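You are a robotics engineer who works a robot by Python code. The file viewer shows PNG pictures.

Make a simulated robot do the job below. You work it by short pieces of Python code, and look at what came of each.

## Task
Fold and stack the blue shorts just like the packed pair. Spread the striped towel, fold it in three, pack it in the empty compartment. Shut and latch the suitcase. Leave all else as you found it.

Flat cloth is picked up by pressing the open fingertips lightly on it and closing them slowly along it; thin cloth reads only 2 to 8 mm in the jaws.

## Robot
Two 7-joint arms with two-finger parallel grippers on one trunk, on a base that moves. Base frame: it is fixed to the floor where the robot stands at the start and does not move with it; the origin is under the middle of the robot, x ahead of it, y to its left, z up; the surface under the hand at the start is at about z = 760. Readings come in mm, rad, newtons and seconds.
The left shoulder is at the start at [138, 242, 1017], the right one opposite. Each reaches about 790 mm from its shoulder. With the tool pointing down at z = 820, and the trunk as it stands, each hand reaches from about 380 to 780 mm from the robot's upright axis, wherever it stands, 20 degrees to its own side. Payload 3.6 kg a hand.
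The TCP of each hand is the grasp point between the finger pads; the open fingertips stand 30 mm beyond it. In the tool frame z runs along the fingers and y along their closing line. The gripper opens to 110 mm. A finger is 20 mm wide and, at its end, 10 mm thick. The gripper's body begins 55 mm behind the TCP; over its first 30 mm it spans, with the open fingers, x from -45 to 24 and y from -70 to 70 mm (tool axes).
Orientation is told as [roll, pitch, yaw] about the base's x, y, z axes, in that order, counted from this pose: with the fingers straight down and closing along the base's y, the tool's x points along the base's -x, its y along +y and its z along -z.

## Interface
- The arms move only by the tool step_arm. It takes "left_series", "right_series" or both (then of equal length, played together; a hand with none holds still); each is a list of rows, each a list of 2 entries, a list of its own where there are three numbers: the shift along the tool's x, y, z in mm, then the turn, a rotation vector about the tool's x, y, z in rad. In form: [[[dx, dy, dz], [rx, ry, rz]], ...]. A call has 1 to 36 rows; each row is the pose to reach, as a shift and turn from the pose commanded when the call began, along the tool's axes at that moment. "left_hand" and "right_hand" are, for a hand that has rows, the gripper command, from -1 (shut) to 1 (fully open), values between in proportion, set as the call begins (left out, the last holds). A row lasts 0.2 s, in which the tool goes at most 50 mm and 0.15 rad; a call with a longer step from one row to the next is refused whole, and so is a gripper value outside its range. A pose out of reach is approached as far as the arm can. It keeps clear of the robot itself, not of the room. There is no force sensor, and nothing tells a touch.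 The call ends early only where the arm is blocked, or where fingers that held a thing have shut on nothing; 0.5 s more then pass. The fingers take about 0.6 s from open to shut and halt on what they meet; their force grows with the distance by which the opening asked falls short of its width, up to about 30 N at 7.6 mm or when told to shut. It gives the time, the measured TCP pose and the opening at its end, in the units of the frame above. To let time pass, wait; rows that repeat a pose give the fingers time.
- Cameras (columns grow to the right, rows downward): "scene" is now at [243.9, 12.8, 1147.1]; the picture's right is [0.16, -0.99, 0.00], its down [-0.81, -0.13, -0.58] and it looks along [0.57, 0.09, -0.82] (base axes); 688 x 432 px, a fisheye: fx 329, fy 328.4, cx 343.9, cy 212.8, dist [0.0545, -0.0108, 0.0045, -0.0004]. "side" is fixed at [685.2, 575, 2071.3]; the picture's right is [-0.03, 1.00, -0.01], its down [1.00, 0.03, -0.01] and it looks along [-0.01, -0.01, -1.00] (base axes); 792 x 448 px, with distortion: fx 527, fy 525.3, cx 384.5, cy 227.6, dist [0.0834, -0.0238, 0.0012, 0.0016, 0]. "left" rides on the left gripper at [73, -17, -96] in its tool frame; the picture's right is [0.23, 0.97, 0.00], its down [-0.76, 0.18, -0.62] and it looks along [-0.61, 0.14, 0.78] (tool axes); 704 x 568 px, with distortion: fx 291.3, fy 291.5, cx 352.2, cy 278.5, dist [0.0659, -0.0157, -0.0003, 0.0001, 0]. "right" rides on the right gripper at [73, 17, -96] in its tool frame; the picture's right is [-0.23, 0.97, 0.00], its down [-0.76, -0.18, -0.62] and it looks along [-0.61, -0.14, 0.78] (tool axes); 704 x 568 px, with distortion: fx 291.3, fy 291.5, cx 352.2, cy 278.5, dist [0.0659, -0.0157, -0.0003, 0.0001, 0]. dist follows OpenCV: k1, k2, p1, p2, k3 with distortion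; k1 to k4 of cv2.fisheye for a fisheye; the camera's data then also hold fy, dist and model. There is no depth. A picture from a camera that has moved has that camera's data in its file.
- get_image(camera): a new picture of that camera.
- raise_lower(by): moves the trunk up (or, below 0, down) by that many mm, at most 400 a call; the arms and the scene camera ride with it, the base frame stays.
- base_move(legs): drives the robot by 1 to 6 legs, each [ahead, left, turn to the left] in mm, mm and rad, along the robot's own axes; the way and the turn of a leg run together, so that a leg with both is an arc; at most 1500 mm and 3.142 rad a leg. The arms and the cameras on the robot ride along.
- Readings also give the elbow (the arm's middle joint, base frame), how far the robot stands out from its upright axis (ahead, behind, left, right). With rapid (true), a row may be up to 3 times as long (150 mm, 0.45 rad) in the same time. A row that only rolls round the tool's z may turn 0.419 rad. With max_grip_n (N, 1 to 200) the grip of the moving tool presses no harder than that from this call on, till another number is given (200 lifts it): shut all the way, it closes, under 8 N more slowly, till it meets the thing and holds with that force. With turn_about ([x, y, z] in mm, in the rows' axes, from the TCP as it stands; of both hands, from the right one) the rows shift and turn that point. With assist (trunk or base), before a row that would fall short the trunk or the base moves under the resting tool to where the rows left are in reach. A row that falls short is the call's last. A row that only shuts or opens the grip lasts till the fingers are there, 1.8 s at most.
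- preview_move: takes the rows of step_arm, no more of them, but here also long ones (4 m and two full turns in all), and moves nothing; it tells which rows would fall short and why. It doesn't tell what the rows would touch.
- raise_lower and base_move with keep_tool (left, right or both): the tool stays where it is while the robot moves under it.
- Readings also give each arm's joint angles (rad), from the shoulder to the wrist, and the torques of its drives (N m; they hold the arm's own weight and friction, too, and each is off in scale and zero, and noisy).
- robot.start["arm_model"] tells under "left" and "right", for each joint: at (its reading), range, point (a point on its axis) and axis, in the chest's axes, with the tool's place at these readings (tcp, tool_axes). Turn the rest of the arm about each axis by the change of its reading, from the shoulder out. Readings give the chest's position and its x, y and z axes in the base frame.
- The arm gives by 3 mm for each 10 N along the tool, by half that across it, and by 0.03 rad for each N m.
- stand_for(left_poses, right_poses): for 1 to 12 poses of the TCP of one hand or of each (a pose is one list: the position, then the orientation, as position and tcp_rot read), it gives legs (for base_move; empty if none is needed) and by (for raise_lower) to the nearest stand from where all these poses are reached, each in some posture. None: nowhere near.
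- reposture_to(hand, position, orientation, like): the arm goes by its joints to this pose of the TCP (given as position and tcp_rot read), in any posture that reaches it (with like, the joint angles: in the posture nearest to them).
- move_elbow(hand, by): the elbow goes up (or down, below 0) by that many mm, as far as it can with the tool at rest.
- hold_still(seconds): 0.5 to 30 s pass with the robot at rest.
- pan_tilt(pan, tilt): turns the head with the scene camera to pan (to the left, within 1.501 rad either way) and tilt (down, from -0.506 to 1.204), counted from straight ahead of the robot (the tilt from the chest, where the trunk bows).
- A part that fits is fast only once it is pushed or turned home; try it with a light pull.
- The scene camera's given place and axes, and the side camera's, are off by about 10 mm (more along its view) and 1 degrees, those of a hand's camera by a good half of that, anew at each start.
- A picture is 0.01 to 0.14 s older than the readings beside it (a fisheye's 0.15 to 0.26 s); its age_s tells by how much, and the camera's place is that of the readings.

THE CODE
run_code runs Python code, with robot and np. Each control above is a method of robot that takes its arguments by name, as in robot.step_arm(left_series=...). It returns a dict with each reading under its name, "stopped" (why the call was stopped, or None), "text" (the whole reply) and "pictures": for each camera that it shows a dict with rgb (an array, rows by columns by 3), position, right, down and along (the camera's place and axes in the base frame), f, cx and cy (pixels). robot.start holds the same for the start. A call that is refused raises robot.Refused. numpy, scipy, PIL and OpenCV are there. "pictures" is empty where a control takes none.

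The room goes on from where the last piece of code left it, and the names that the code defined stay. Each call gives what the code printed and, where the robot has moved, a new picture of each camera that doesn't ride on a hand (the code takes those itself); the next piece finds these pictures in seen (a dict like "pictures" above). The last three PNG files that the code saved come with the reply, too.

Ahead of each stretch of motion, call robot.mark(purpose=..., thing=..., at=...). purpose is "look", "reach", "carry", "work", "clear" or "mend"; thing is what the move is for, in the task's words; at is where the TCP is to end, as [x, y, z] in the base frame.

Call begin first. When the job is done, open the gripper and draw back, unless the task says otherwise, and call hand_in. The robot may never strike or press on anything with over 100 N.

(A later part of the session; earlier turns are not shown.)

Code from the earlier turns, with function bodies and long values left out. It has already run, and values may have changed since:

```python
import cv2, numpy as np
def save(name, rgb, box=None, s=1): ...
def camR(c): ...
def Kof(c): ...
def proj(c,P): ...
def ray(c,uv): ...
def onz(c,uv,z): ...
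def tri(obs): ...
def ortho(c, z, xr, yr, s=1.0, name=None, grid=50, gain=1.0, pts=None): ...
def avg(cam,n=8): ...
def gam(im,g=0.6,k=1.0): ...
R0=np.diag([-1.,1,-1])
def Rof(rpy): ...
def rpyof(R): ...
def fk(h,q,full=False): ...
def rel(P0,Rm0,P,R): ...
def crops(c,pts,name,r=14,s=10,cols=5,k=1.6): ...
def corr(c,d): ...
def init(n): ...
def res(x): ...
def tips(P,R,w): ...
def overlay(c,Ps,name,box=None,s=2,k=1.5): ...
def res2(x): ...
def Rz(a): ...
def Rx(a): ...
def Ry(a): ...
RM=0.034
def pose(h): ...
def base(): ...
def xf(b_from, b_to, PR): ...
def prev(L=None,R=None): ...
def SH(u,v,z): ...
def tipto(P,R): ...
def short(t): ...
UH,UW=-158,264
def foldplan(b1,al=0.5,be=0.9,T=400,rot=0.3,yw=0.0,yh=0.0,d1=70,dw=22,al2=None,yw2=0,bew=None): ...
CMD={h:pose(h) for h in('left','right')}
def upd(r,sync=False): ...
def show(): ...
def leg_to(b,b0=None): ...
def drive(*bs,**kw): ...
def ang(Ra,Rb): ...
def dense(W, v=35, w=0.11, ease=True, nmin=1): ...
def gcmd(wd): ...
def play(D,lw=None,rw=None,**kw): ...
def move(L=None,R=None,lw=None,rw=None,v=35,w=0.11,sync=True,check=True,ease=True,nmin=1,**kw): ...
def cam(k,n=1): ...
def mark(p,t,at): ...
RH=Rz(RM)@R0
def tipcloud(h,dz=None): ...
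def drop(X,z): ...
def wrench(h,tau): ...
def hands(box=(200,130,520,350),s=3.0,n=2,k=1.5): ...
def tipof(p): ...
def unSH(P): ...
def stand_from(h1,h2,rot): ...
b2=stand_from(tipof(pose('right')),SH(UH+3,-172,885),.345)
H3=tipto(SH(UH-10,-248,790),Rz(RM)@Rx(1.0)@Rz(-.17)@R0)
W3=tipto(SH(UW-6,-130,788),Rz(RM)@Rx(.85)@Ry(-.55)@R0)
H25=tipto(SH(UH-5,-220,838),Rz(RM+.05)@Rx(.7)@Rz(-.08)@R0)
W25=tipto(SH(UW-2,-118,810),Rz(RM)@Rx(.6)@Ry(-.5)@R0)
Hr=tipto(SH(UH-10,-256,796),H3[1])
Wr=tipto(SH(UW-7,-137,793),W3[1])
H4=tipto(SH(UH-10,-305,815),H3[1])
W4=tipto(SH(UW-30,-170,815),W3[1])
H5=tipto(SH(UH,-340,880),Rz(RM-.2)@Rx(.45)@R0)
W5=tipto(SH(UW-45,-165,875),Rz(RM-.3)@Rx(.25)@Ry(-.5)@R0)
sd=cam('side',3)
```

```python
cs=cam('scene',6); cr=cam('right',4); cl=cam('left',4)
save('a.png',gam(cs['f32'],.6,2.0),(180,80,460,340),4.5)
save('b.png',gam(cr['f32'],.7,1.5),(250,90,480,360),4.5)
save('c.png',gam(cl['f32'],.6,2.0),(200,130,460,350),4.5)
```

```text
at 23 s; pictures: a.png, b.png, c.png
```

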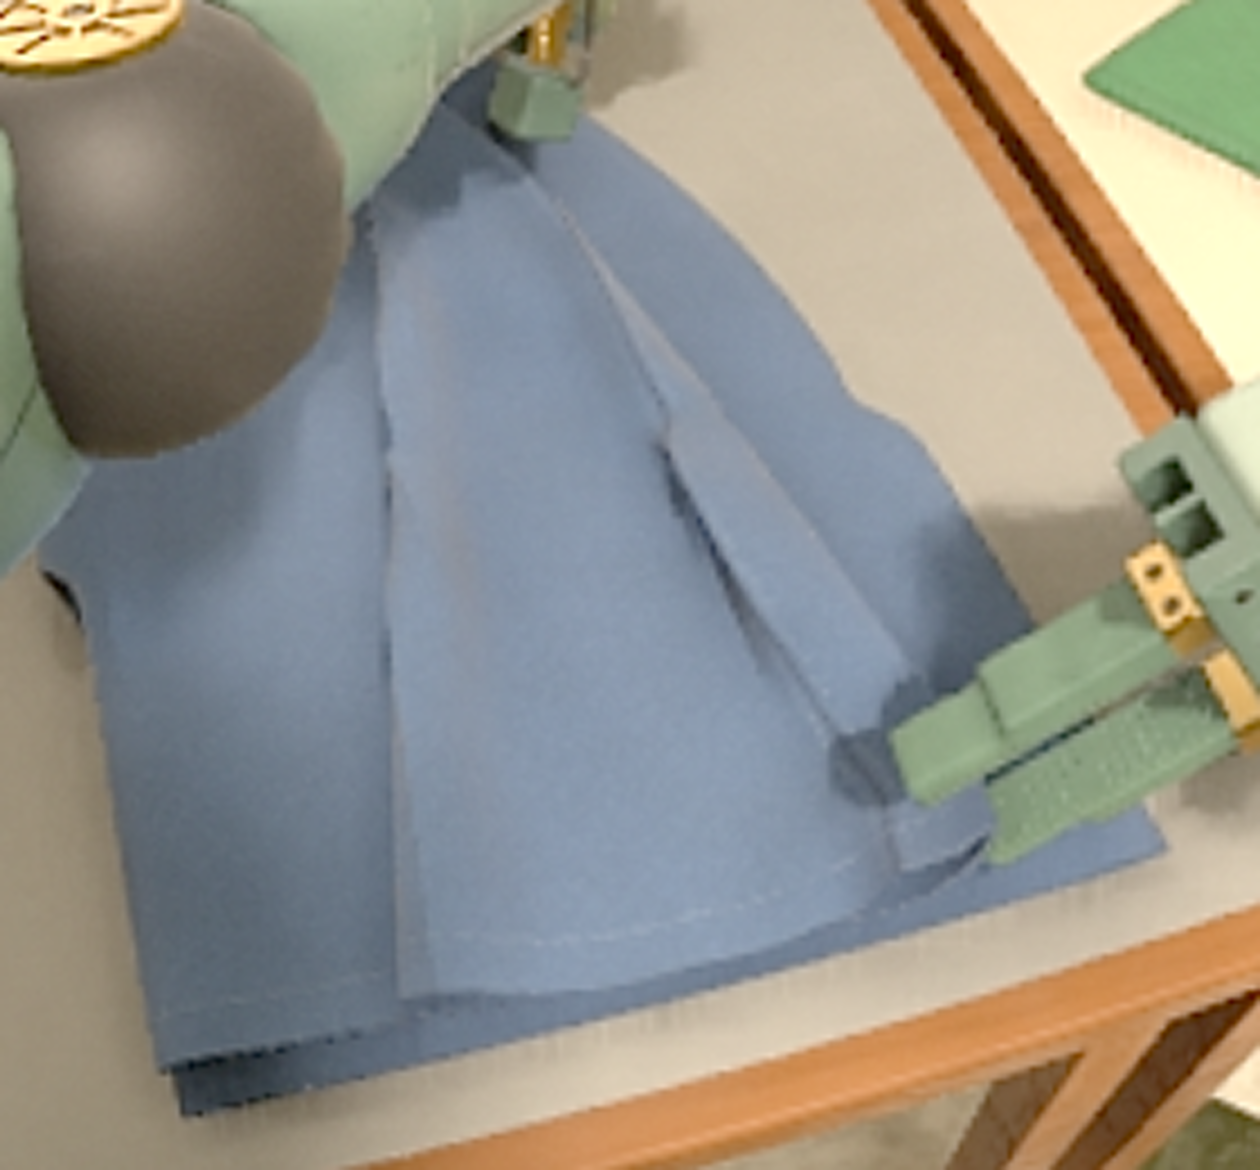

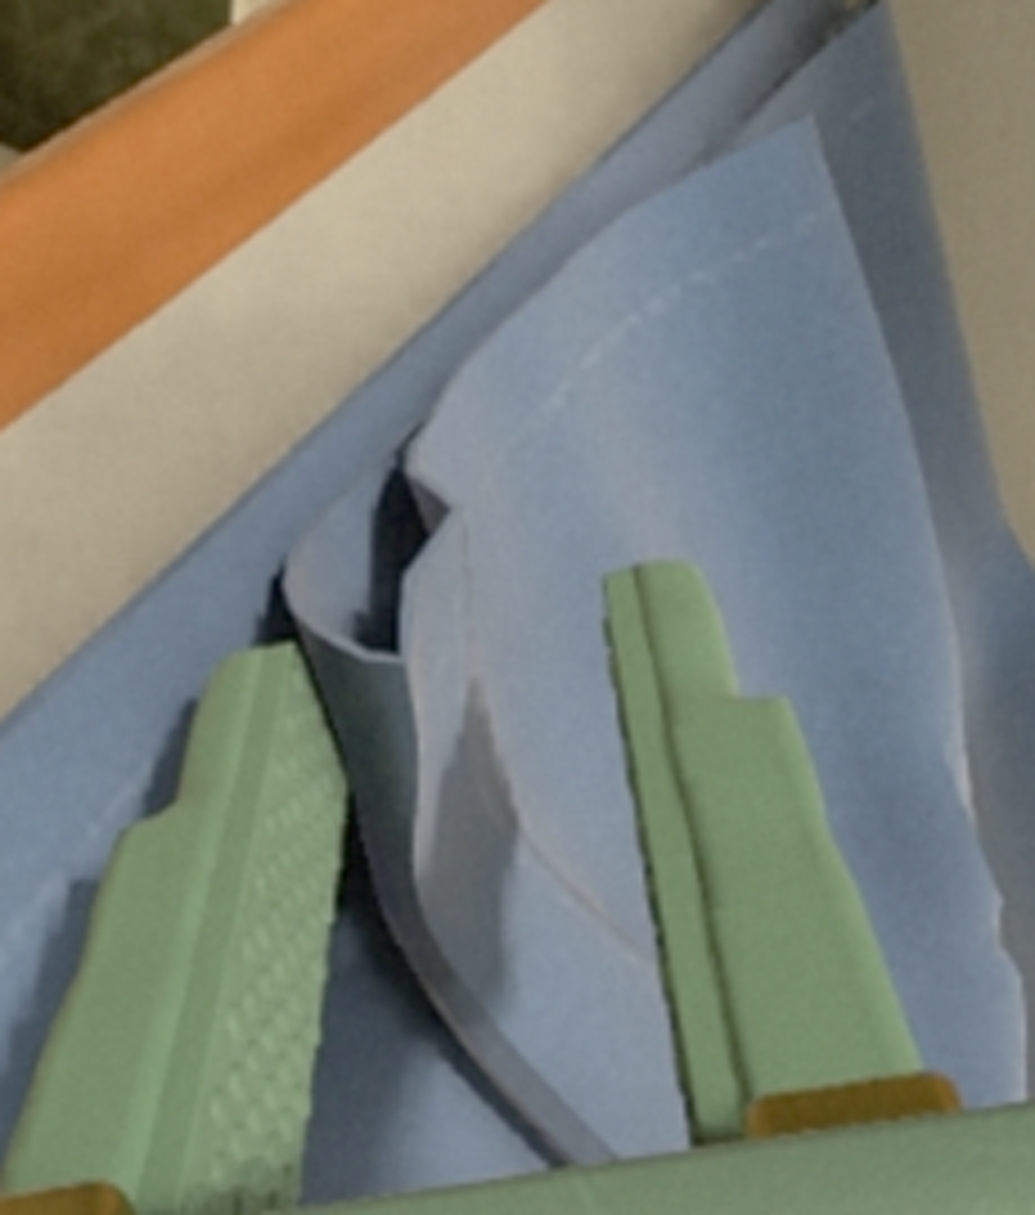

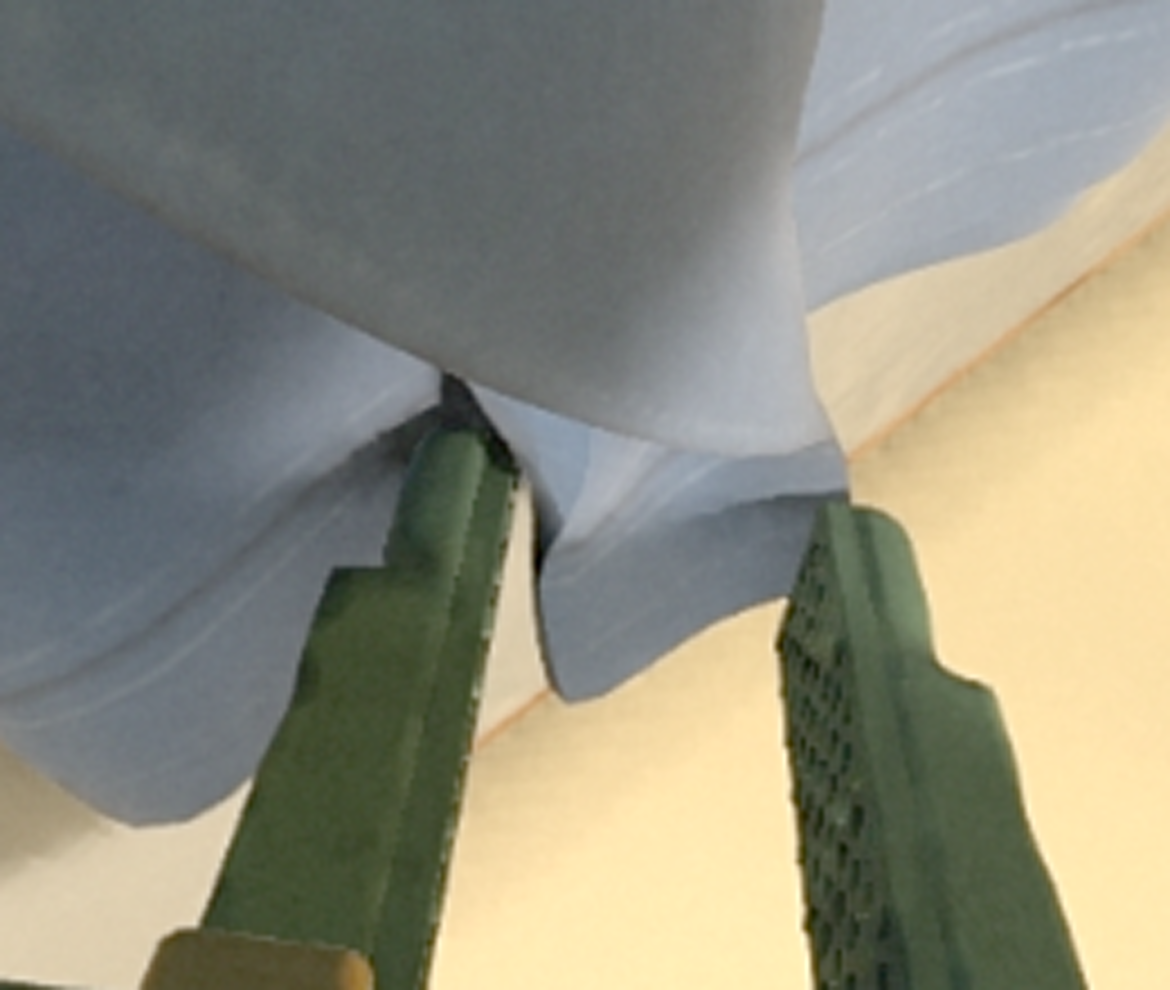

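```python
W4=tipto(SH(UW-18,-165,805),Rz(RM-.15)@Rx(.5)@Ry(-.6)@R0)
H4=tipto(SH(UH-8,-290,812),Rz(RM-.1)@Rx(.8)@Rz(-.15)@R0)
W5=tipto(SH(UW-60,-140,860),Rz(RM-.1)@Rx(.0)@Ry(-.35)@R0)
H5=tipto(SH(UH+25,-260,860),Rz(RM-.05)@Rx(.1)@R0)
mark('clear','blue shorts',W5[0])
r=move(L=[W4,W5],R=[H4,H5],v=30,lw=45,rw=45); show()
cl,cr=hands(None,1.3)
sd=cam('side',3); ortho(sd,768,(330,950),(-330,200),1.7,'c.png',gain=1.8)
```

```text
left [782.8, -35.7, 888.3] [0.0, -0.356, -0.067] w 45.2 err [-0.2 -0.1  0.1] elbow [576.9, 213.9, 1000.1]
   q [1.812, 0.588, -1.243, 1.342, 1.784, -2.018, 1.71] tau [18.11, 0.35, 6.35, 0.12, -0.21, -0.13, 0.04]
right [460.4, -170.4, 890.6] [0.1, -0.007, -0.012] w 45.5 err [-0.1  0.3  0.7] elbow [303.0, -433.1, 1088.2]
   q [2.145, 0.312, -1.628, 1.861, -1.836, 1.719, -2.557] tau [14.59, 1.61, 8.07, -1.71, 0.11, -0.1, 0.06]
base [35.2, 33.6, -0.43] chest [146.4, -18.9, 1023.1] t 25.6
at 26 s; pictures: scene, side, a.png, b.png, c.png
```

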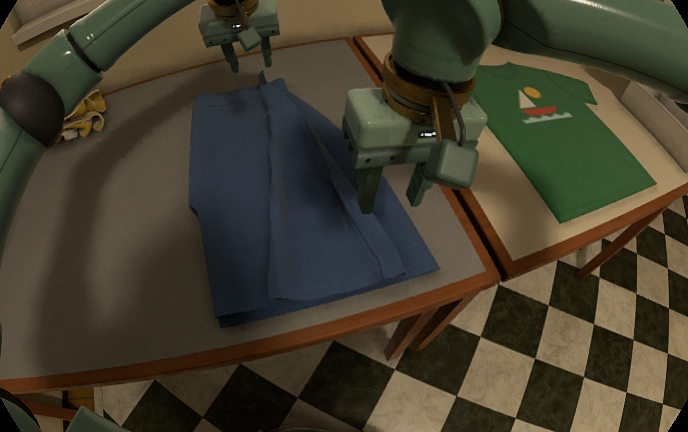

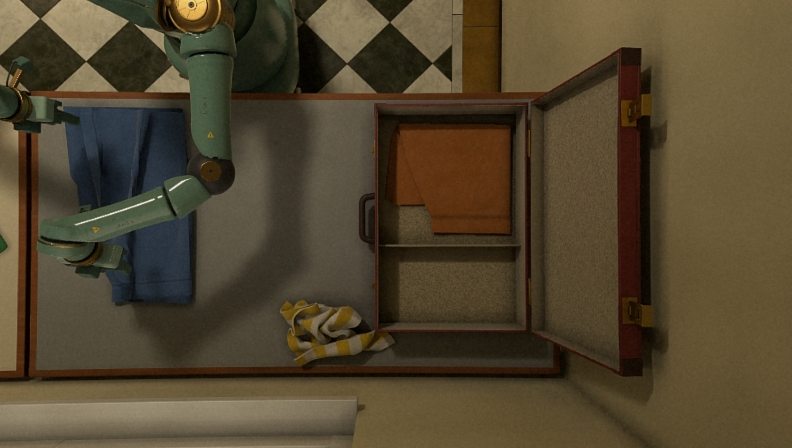

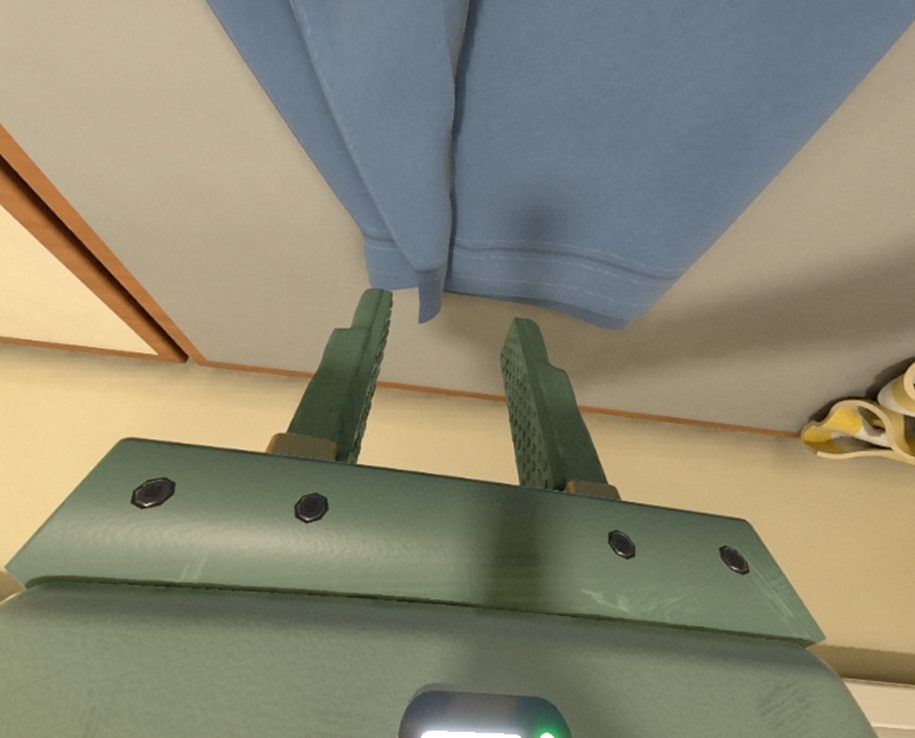

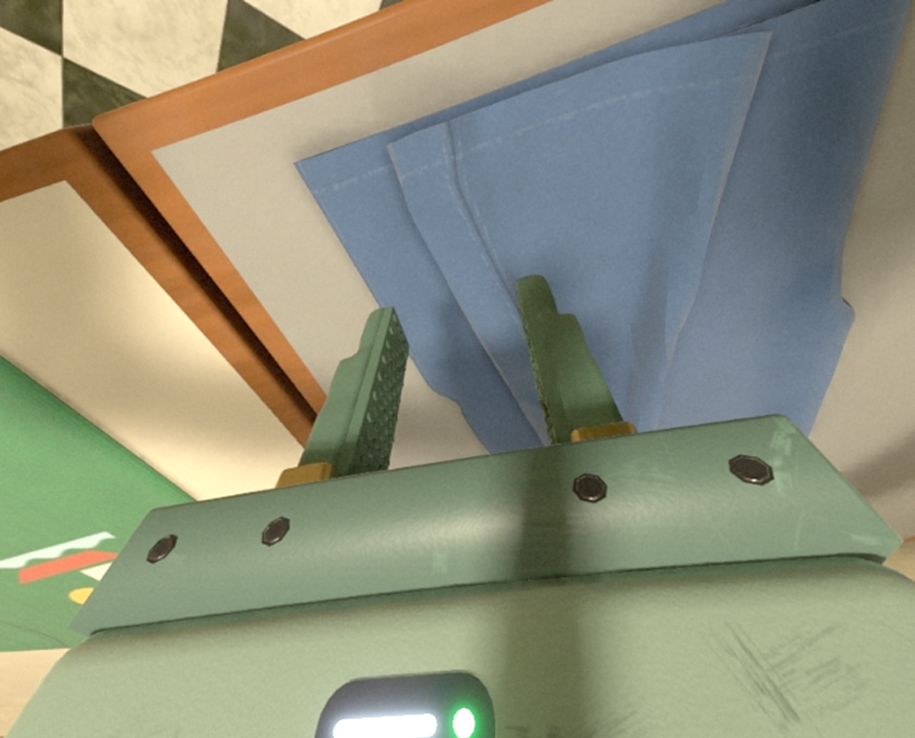

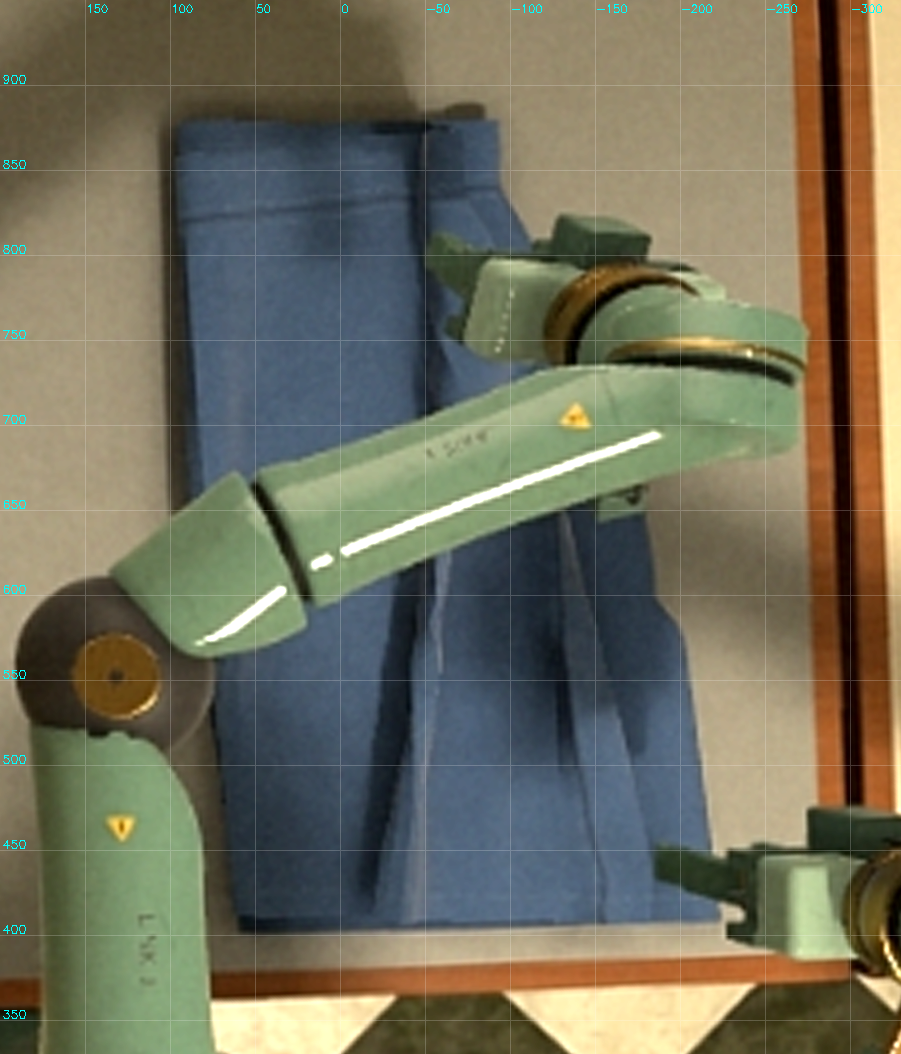

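```python
cs=cam('scene',6); cr=cam('right',4); cl=cam('left',4); sd=cam('side',4)
save('a.png',gam(cs['f32'],.6,2.0),(220,55,310,125),12)
save('b.png',gam(cl['f32'],.7,1.5),(260,150,400,270),8)
ortho(cr,768,(380,640),(-260,100),3,'c.png',gain=1.3,grid=20)
print(tri([(cs,(263.5,70.5)),(cl,(329,248))]),tri([(cs,(259.5,79)),(cl,(332,206))]))
```

```text
(array([881.5114687 , -50.57226766, 795.22219047]), [5.0, 5.0]) (array([797.56322148, -46.73888718, 827.62674506]), [0.2, 0.2])
at 26 s; pictures: a.png, b.png, c.png
```

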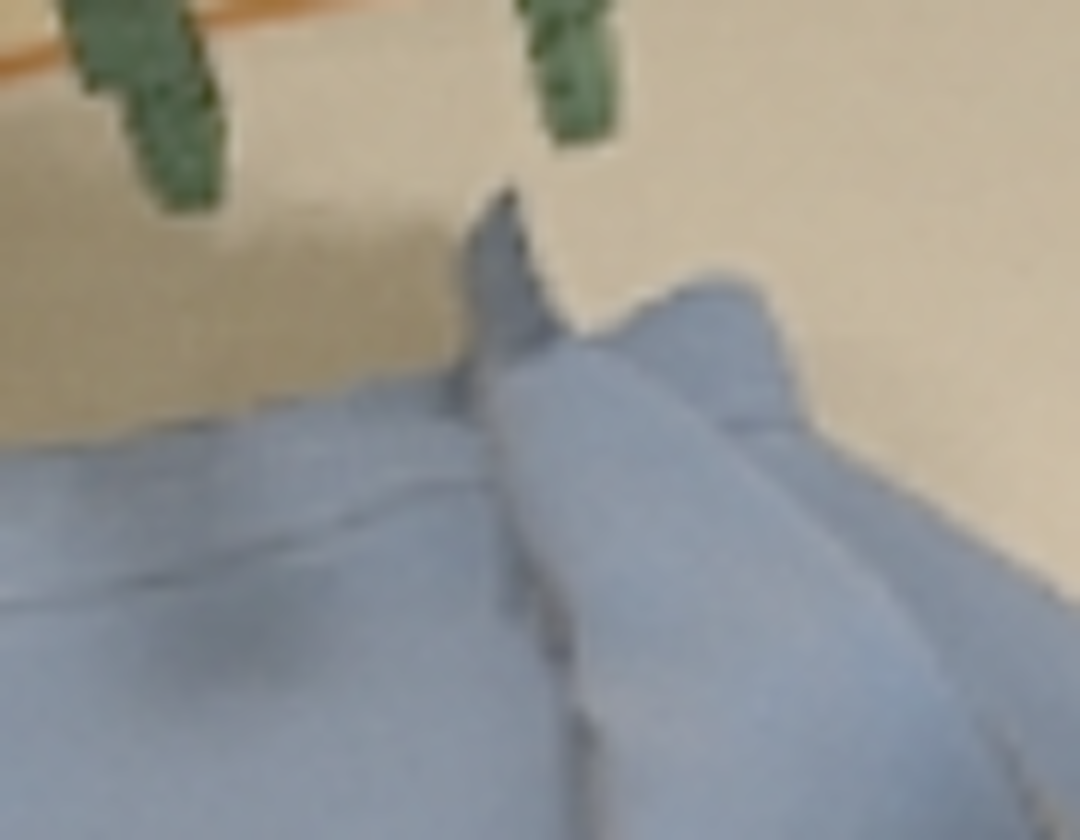

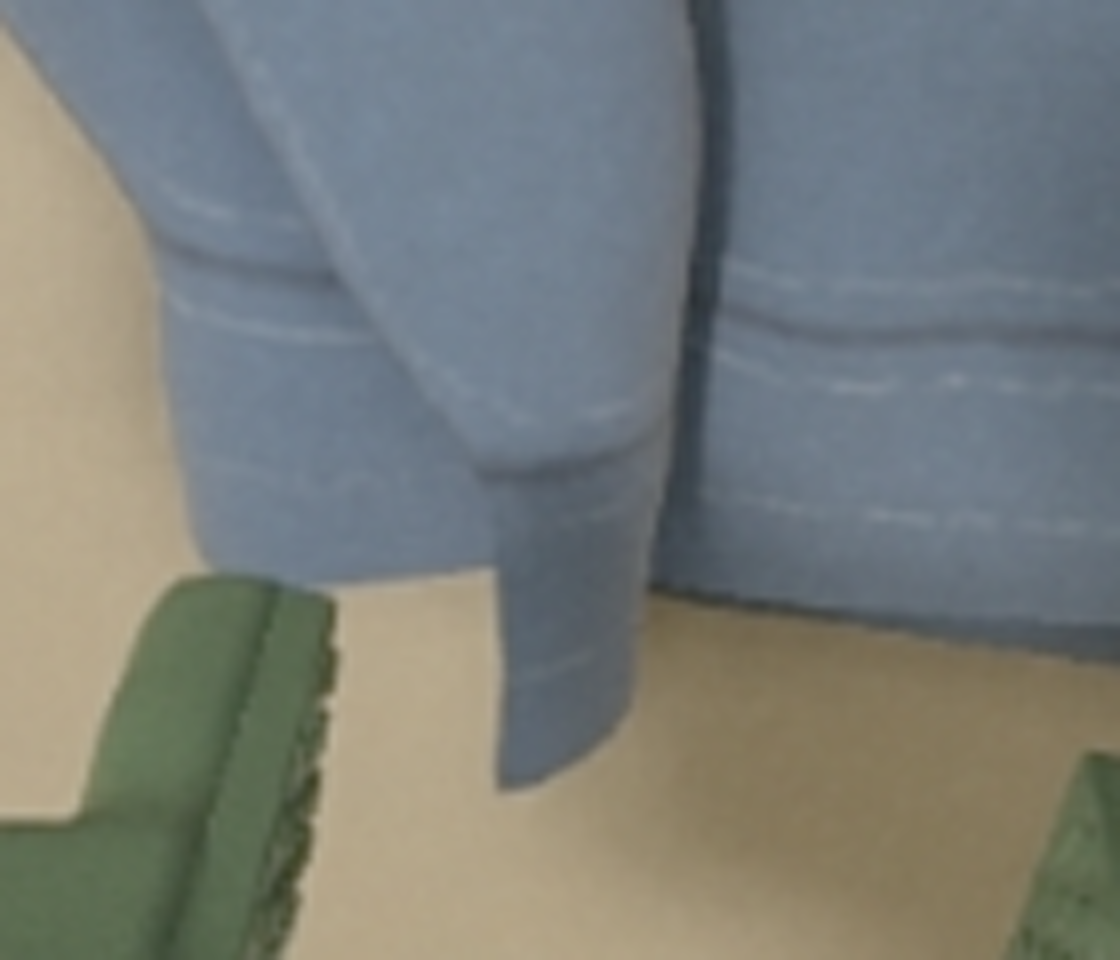

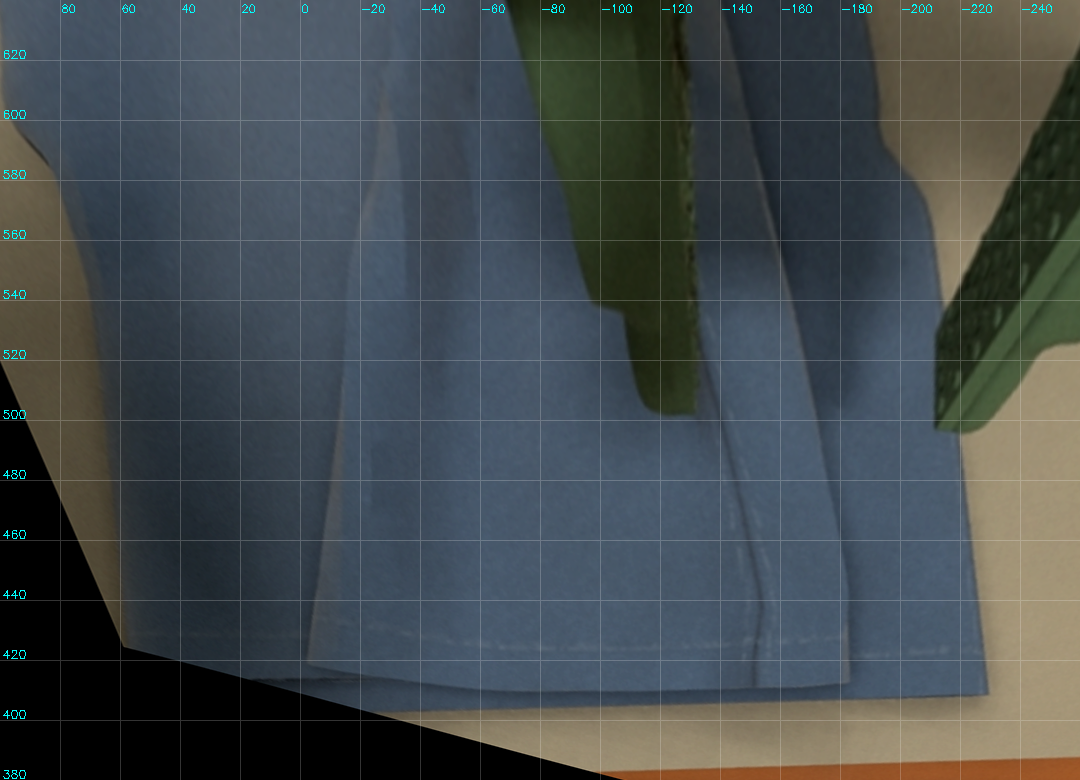

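```python
f1=tri([(cs,(262,70.1)),(cl,(322.6,248.3))]); f2=tri([(cs,(265.8,82.8)),(cl,(319.5,208.5))]); print(f1,f2)
print(onz(sd,[(127,302),(129,286)],f1[0][2]))
RWg=Rz(RM)@Rx(.15)@Ry(-.5)@R0
Wg=tipto([848,-24,785],RWg); Hg=tipto([442,-150,765.5],RH)
Wp=tipto([850,-68,778],Rz(RM)@Rx(.55)@Ry(-.6)@R0); Hp=tipto([442,-197,778],Rz(RM)@Rx(.7)@Rz(-.1)@R0)
print(prev([Wg,Wp],[Hg,Hp]))
```

```text
(array([874.87822917, -51.81377079, 801.01010248]), [1.1, 1.1]) (array([836.52425994, -56.25692691, 793.40758349]), [0.1, 0.1])
[[875.56545642 -40.04842873 801.01010248]
 [837.54463253 -37.12952846 801.01010248]]
every row is in reach
at 26 s; pictures: scene, side
```

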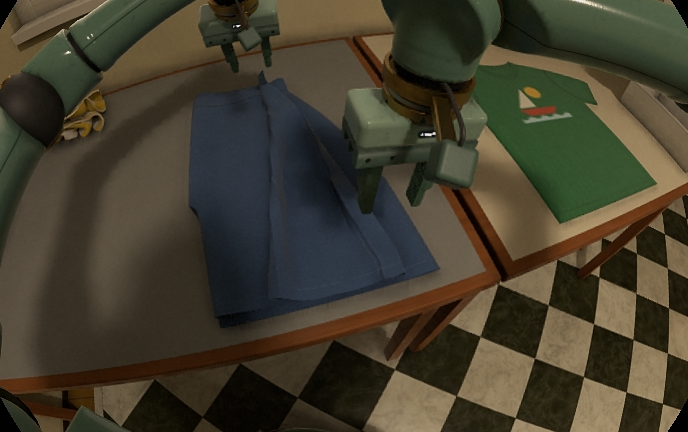

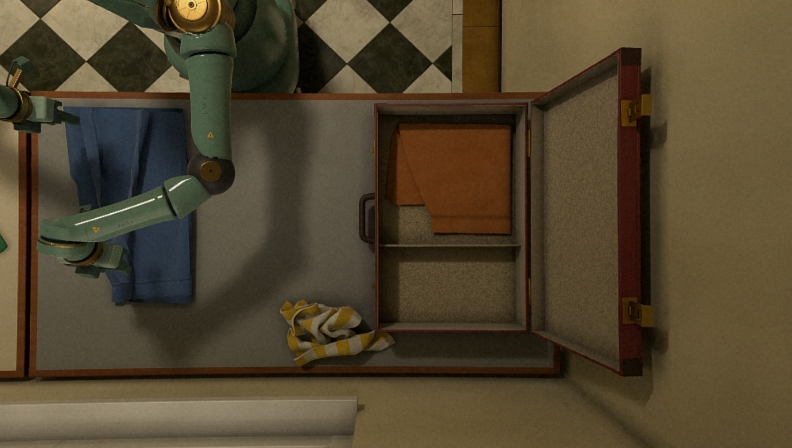

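```python
RWg=Rz(RM)@Rx(.25)@Ry(-.5)@R0
Wg=tipto([855,-45,781],RWg); Hg=tipto([442,-150,765.5],RH)
mark('mend','blue shorts',Wg[0])
r=move(L=[tipto([840,-50,825],RWg),Wg],R=[tipto([445,-153,805],RH),Hg],v=25,lw=42,rw=40); show()
cl,cr=hands()
```

```text
left [839.7, -52.6, 806.7] [0.283, -0.482, -0.099] w 42.1 err [-1.1 -0.6  0.2] elbow [567.8, 128.0, 972.1]
   q [1.742, 0.314, -1.379, 0.885, 1.389, -1.833, 1.55] tau [18.64, 1.06, 5.08, 1.14, -0.57, -0.18, 0.03]
right [441.3, -149.7, 796.3] [0.002, -0.003, 0.03] w 40.3 err [-0.7  0.3  0.8] elbow [327.0, -409.1, 1047.1]
   q [2.025, 0.208, -1.784, 1.92, -2.011, 1.613, -2.389] tau [13.05, 0.57, 6.59, -0.1, 0.17, -0.1, 0.07]
base [35.2, 33.6, -0.43] chest [146.1, -18.9, 1023.3] t 27.5
at 28 s; pictures: scene, side, a.png, b.png
```

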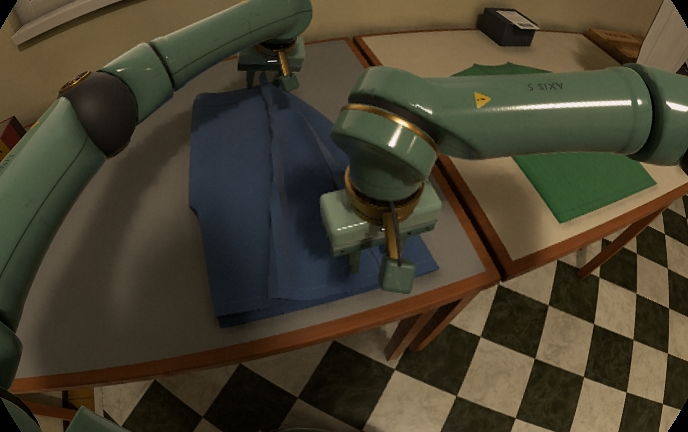

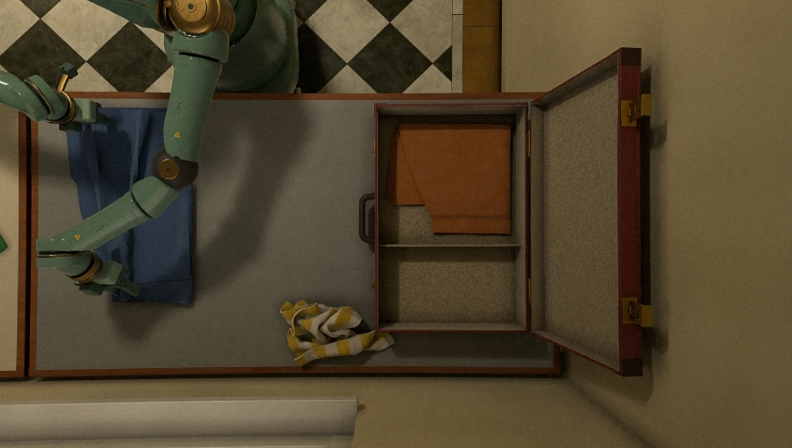

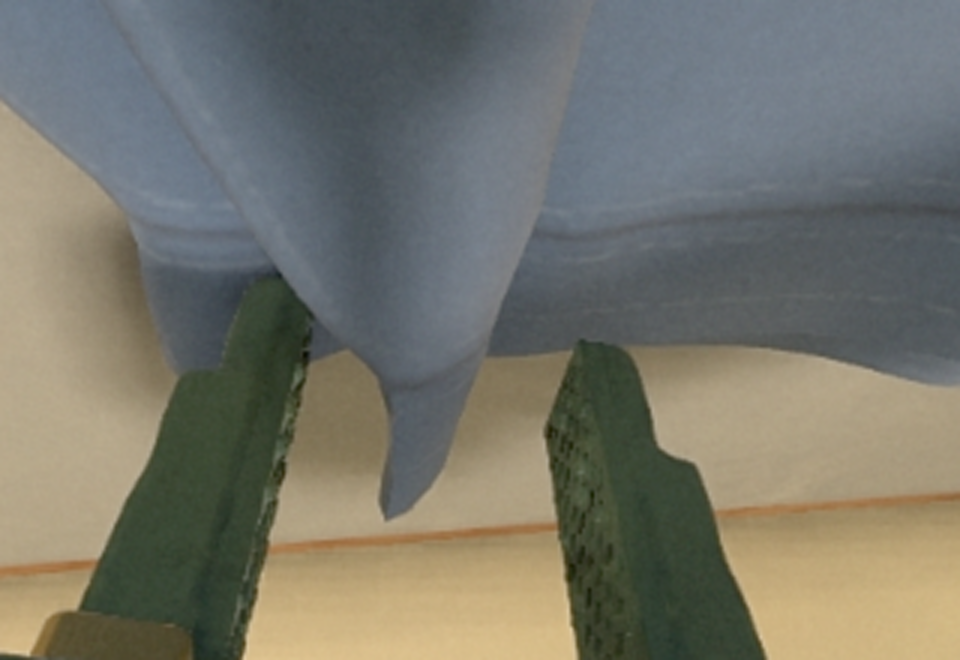

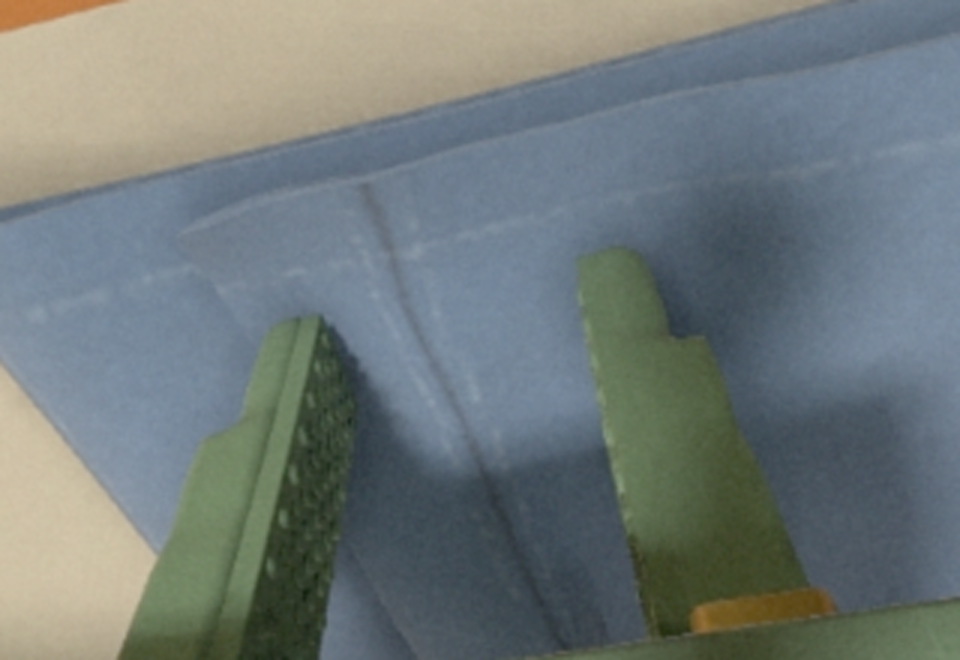

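```python
Hg=tipto([442,-150,764.5],RH)
r=play({'left':[Wg]*2,'right':[Hg]*2},0,0,max_grip_n=30); show()
cl,cr=hands()
```

```text
left [840.4, -52.7, 806.4] [0.283, -0.48, -0.098] w 3.1 err [-0.4 -0.7 -0.1] elbow [568.1, 127.1, 973.0]
   q [1.742, 0.311, -1.377, 0.876, 1.388, -1.829, 1.545] tau [18.57, 0.69, 4.97, 0.62, -0.49, -0.23, -0.03]
right [441.5, -150.0, 796.0] [0.003, -0.002, 0.035] w 3.6 err [-0.5  0.   1.5] elbow [327.0, -409.1, 1047.1]
   q [2.025, 0.208, -1.785, 1.918, -2.007, 1.613, -2.398] tau [12.03, 0.33, 5.69, 0.25, 0.08, -0.21, 0.03]
base [35.2, 33.6, -0.43] chest [146.2, -19.0, 1023.2] t 28.7
at 29 s; pictures: scene, side, a.png, b.png
```

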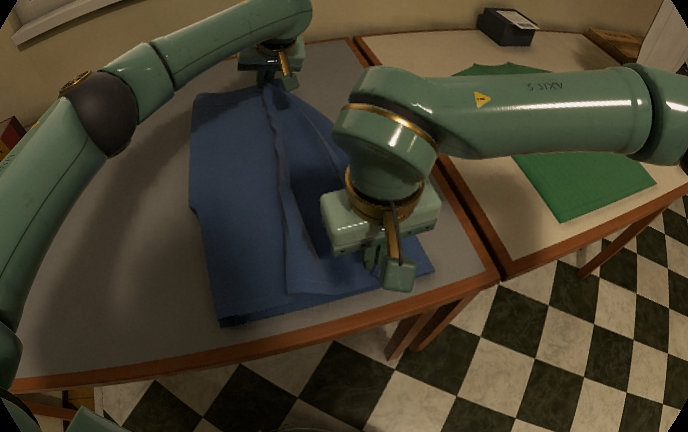

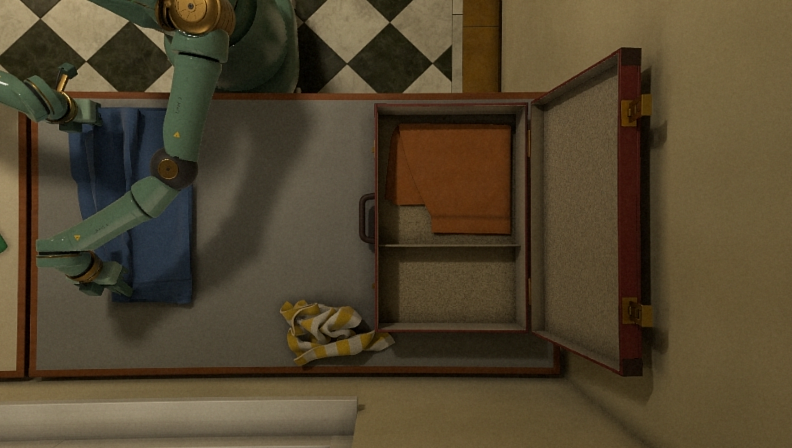

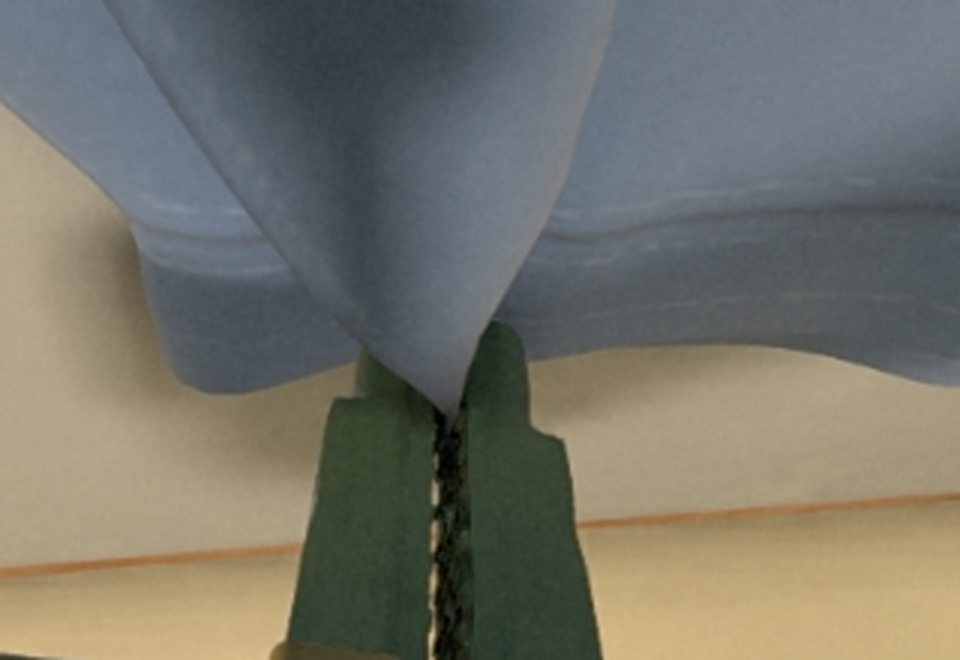

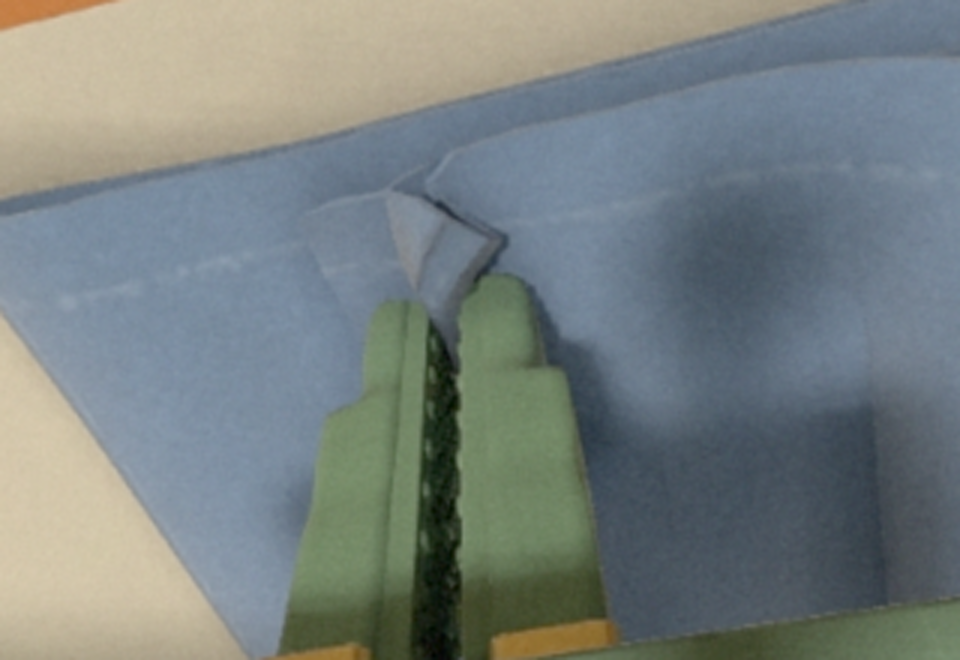

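```python
Wp=tipto([855,-68,778],Rz(RM)@Rx(.6)@Ry(-.62)@R0); Hp=tipto([441,-200,779],Rz(RM)@Rx(.75)@Rz(-.1)@R0)
Wm=tipto([855,-56,788],Rz(RM)@Rx(.42)@Ry(-.56)@R0); Hm=tipto([441,-172,790],Rz(RM)@Rx(.35)@Rz(-.05)@R0)
mark('mend','blue shorts',Wp[0])
r=move(L=[Wm,Wp],R=[Hm,Hp],v=15,w=.09,sync=False); show()
cl,cr=hands(None,1.3)
sd=cam('side',3); ortho(sd,768,(330,950),(-330,200),1.7,'c.png',gain=1.8)
```

```text
left [837.7, -82.6, 798.2] [0.695, -0.497, -0.346] w 3.1 err [-0.3 -0.2  0. ] elbow [526.9, 29.0, 968.0]
   q [1.744, -0.03, -1.529, 0.417, 1.196, -1.806, 1.377] tau [19.22, -0.41, 2.66, 0.43, -0.56, -0.44, 0.02]
right [441.8, -220.1, 800.4] [0.753, 0.072, -0.038] w 2.9 err [ 0.1  0.3 -0.6] elbow [208.1, -514.8, 952.0]
   q [1.637, 0.714, -1.475, 1.861, -1.517, 1.316, -2.899] tau [15.53, 0.42, 7.78, 2.35, 0.66, -0.02, 0.07]
base [35.2, 33.6, -0.43] chest [146.4, -19.0, 1023.1] t 31.5
at 31 s; pictures: scene, side, a.png, b.png, c.png
```

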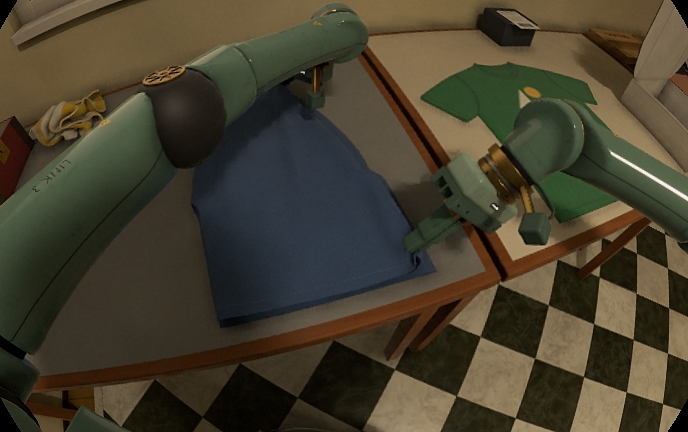

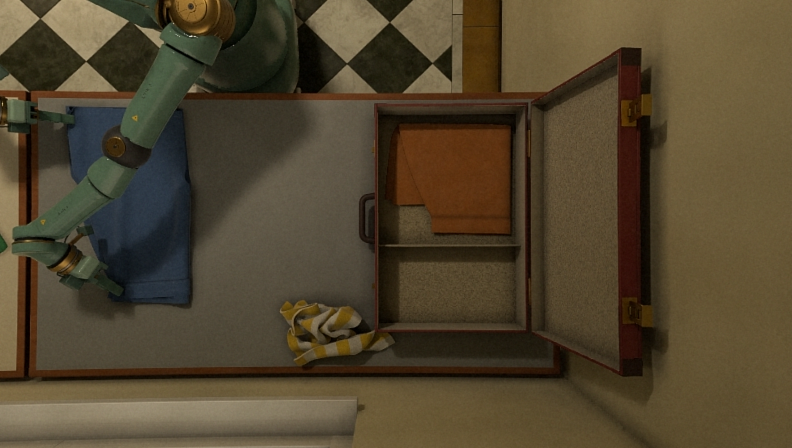

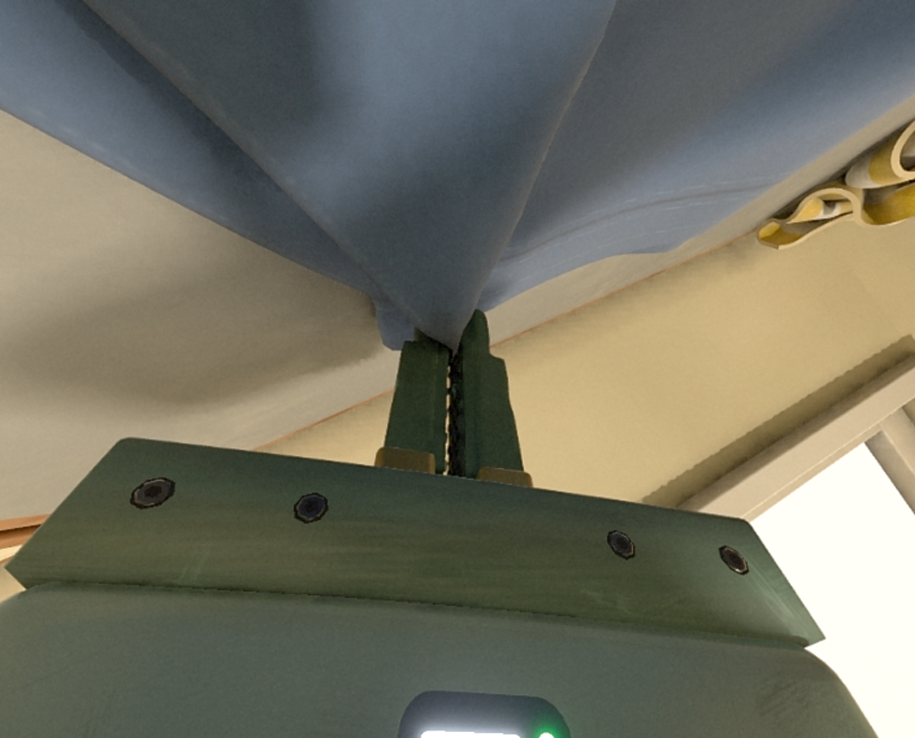

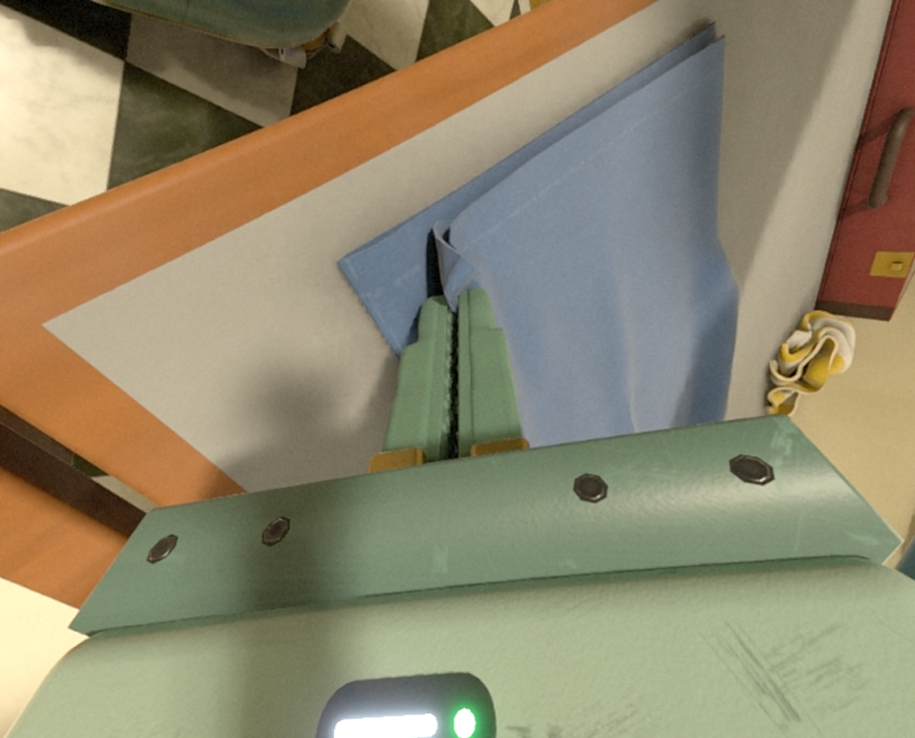

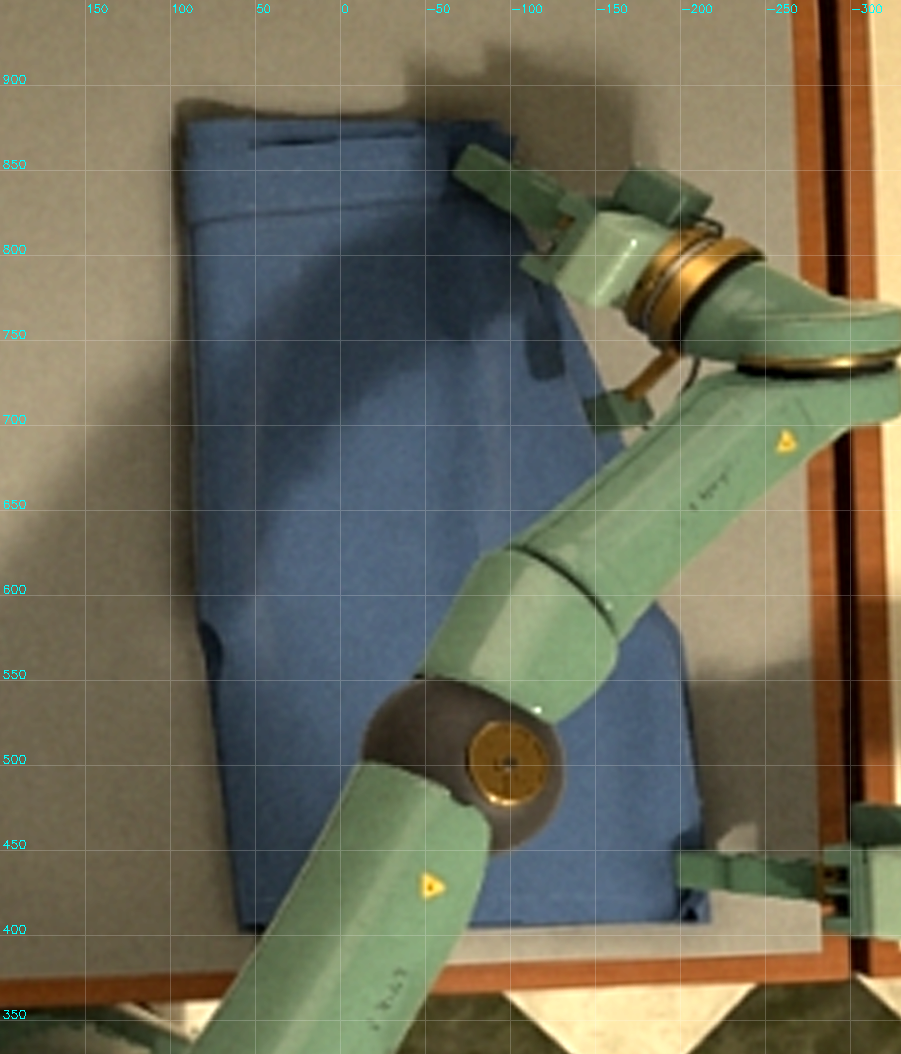

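```python
def Rc(h,tilt=0,lean=0,yaw=RM):
    # closing along x, camera facing inward; tilt>0: fingers point ahead; lean>0: fingers point left
    return Rz(yaw)@Ry(-tilt)@Rx(lean)@Rz(np.pi/2 if h=='left' else -np.pi/2)@R0
XL=603
GL=tipto([XL-2,58,765],Rc('left')); GR=tipto([XL+5,-155,765],Rc('right',0,.15))
def up(p,dz): return (p[0]+[0,0,dz],p[1])
Wo=tipto([845,-100,800],Rz(RM)@Rx(.4)@Ry(-.62)@R0); Ho=tipto([441,-235,800],Rz(RM-.2)@Rx(.6)@R0)
Wo2=tipto([760,-40,850],Rz(.7)@Ry(-.2)@R0); Ho2=tipto([520,-220,850],Rz(-.8)@Rx(.2)@R0)
pre=([Wo,Wo2,up(GL,50),GL],[Ho,Ho2,up(GR,50),GR])
print(prev(*pre))
def lay(x,z,t,dy=0): return tipto([x-4,838+dy,z],Rc('left',t,0)),tipto([x+4,625+dy,z],Rc('right',t,.15))
for b3 in [(50,330,.6),(50,400,.4),(80,350,.5),(30,420,.3),(80,300,.7),(60,450,.45)]:
    seq=[lay(560,1130,1.1),lay(690,1120,1.2),lay(690,1005,1.1),lay(570,900,.75),lay(454,812,.43),lay(420,900,.43)]
    L=pre[0]+[up(GL,150)]+[xf(b3,base(),p[0]) for p in seq]; R=pre[1]+[up(GR,150)]+[xf(b3,base(),p[1]) for p in seq]
    print(b3,short(prev(L,R)))
```

```text
left hand would fall short: row 3, 4 (row 3: joint 3, 7 at its end (1 is at the shoulder); short by 37.0 mm and 0.192 rad; another posture of the arm reaches the last pose; with assist the robot looks for a place from which the rows are in reach)
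(50, 330, 0.6) left hand would fall short: row 3, 4, 5, 6 (row 3: joint 3, 7 at its end (1 is at the shoulder); short by 37.0
(50, 400, 0.4) left hand would fall short: row 3, 4, 5, 6 (row 3: joint 3, 7 at its end (1 is at the shoulder); short by 37.0
(80, 350, 0.5) left hand would fall short: row 3, 4, 5, 6 (row 3: joint 3, 7 at its end (1 is at the shoulder); short by 37.0
(30, 420, 0.3) left hand would fall short: row 3, 4, 5, 6 (row 3: joint 3, 7 at its end (1 is at the shoulder); short by 37.0
(80, 300, 0.7) left hand would fall short: row 3, 4, 5, 6 (row 3: joint 3, 7 at its end (1 is at the shoulder); short by 37.0
(60, 450, 0.45) left hand would fall short: row 3, 4, 5, 6 (row 3: joint 3, 7 at its end (1 is at the shoulder); short by 37.0
at 31 s; pictures: scene, side
```

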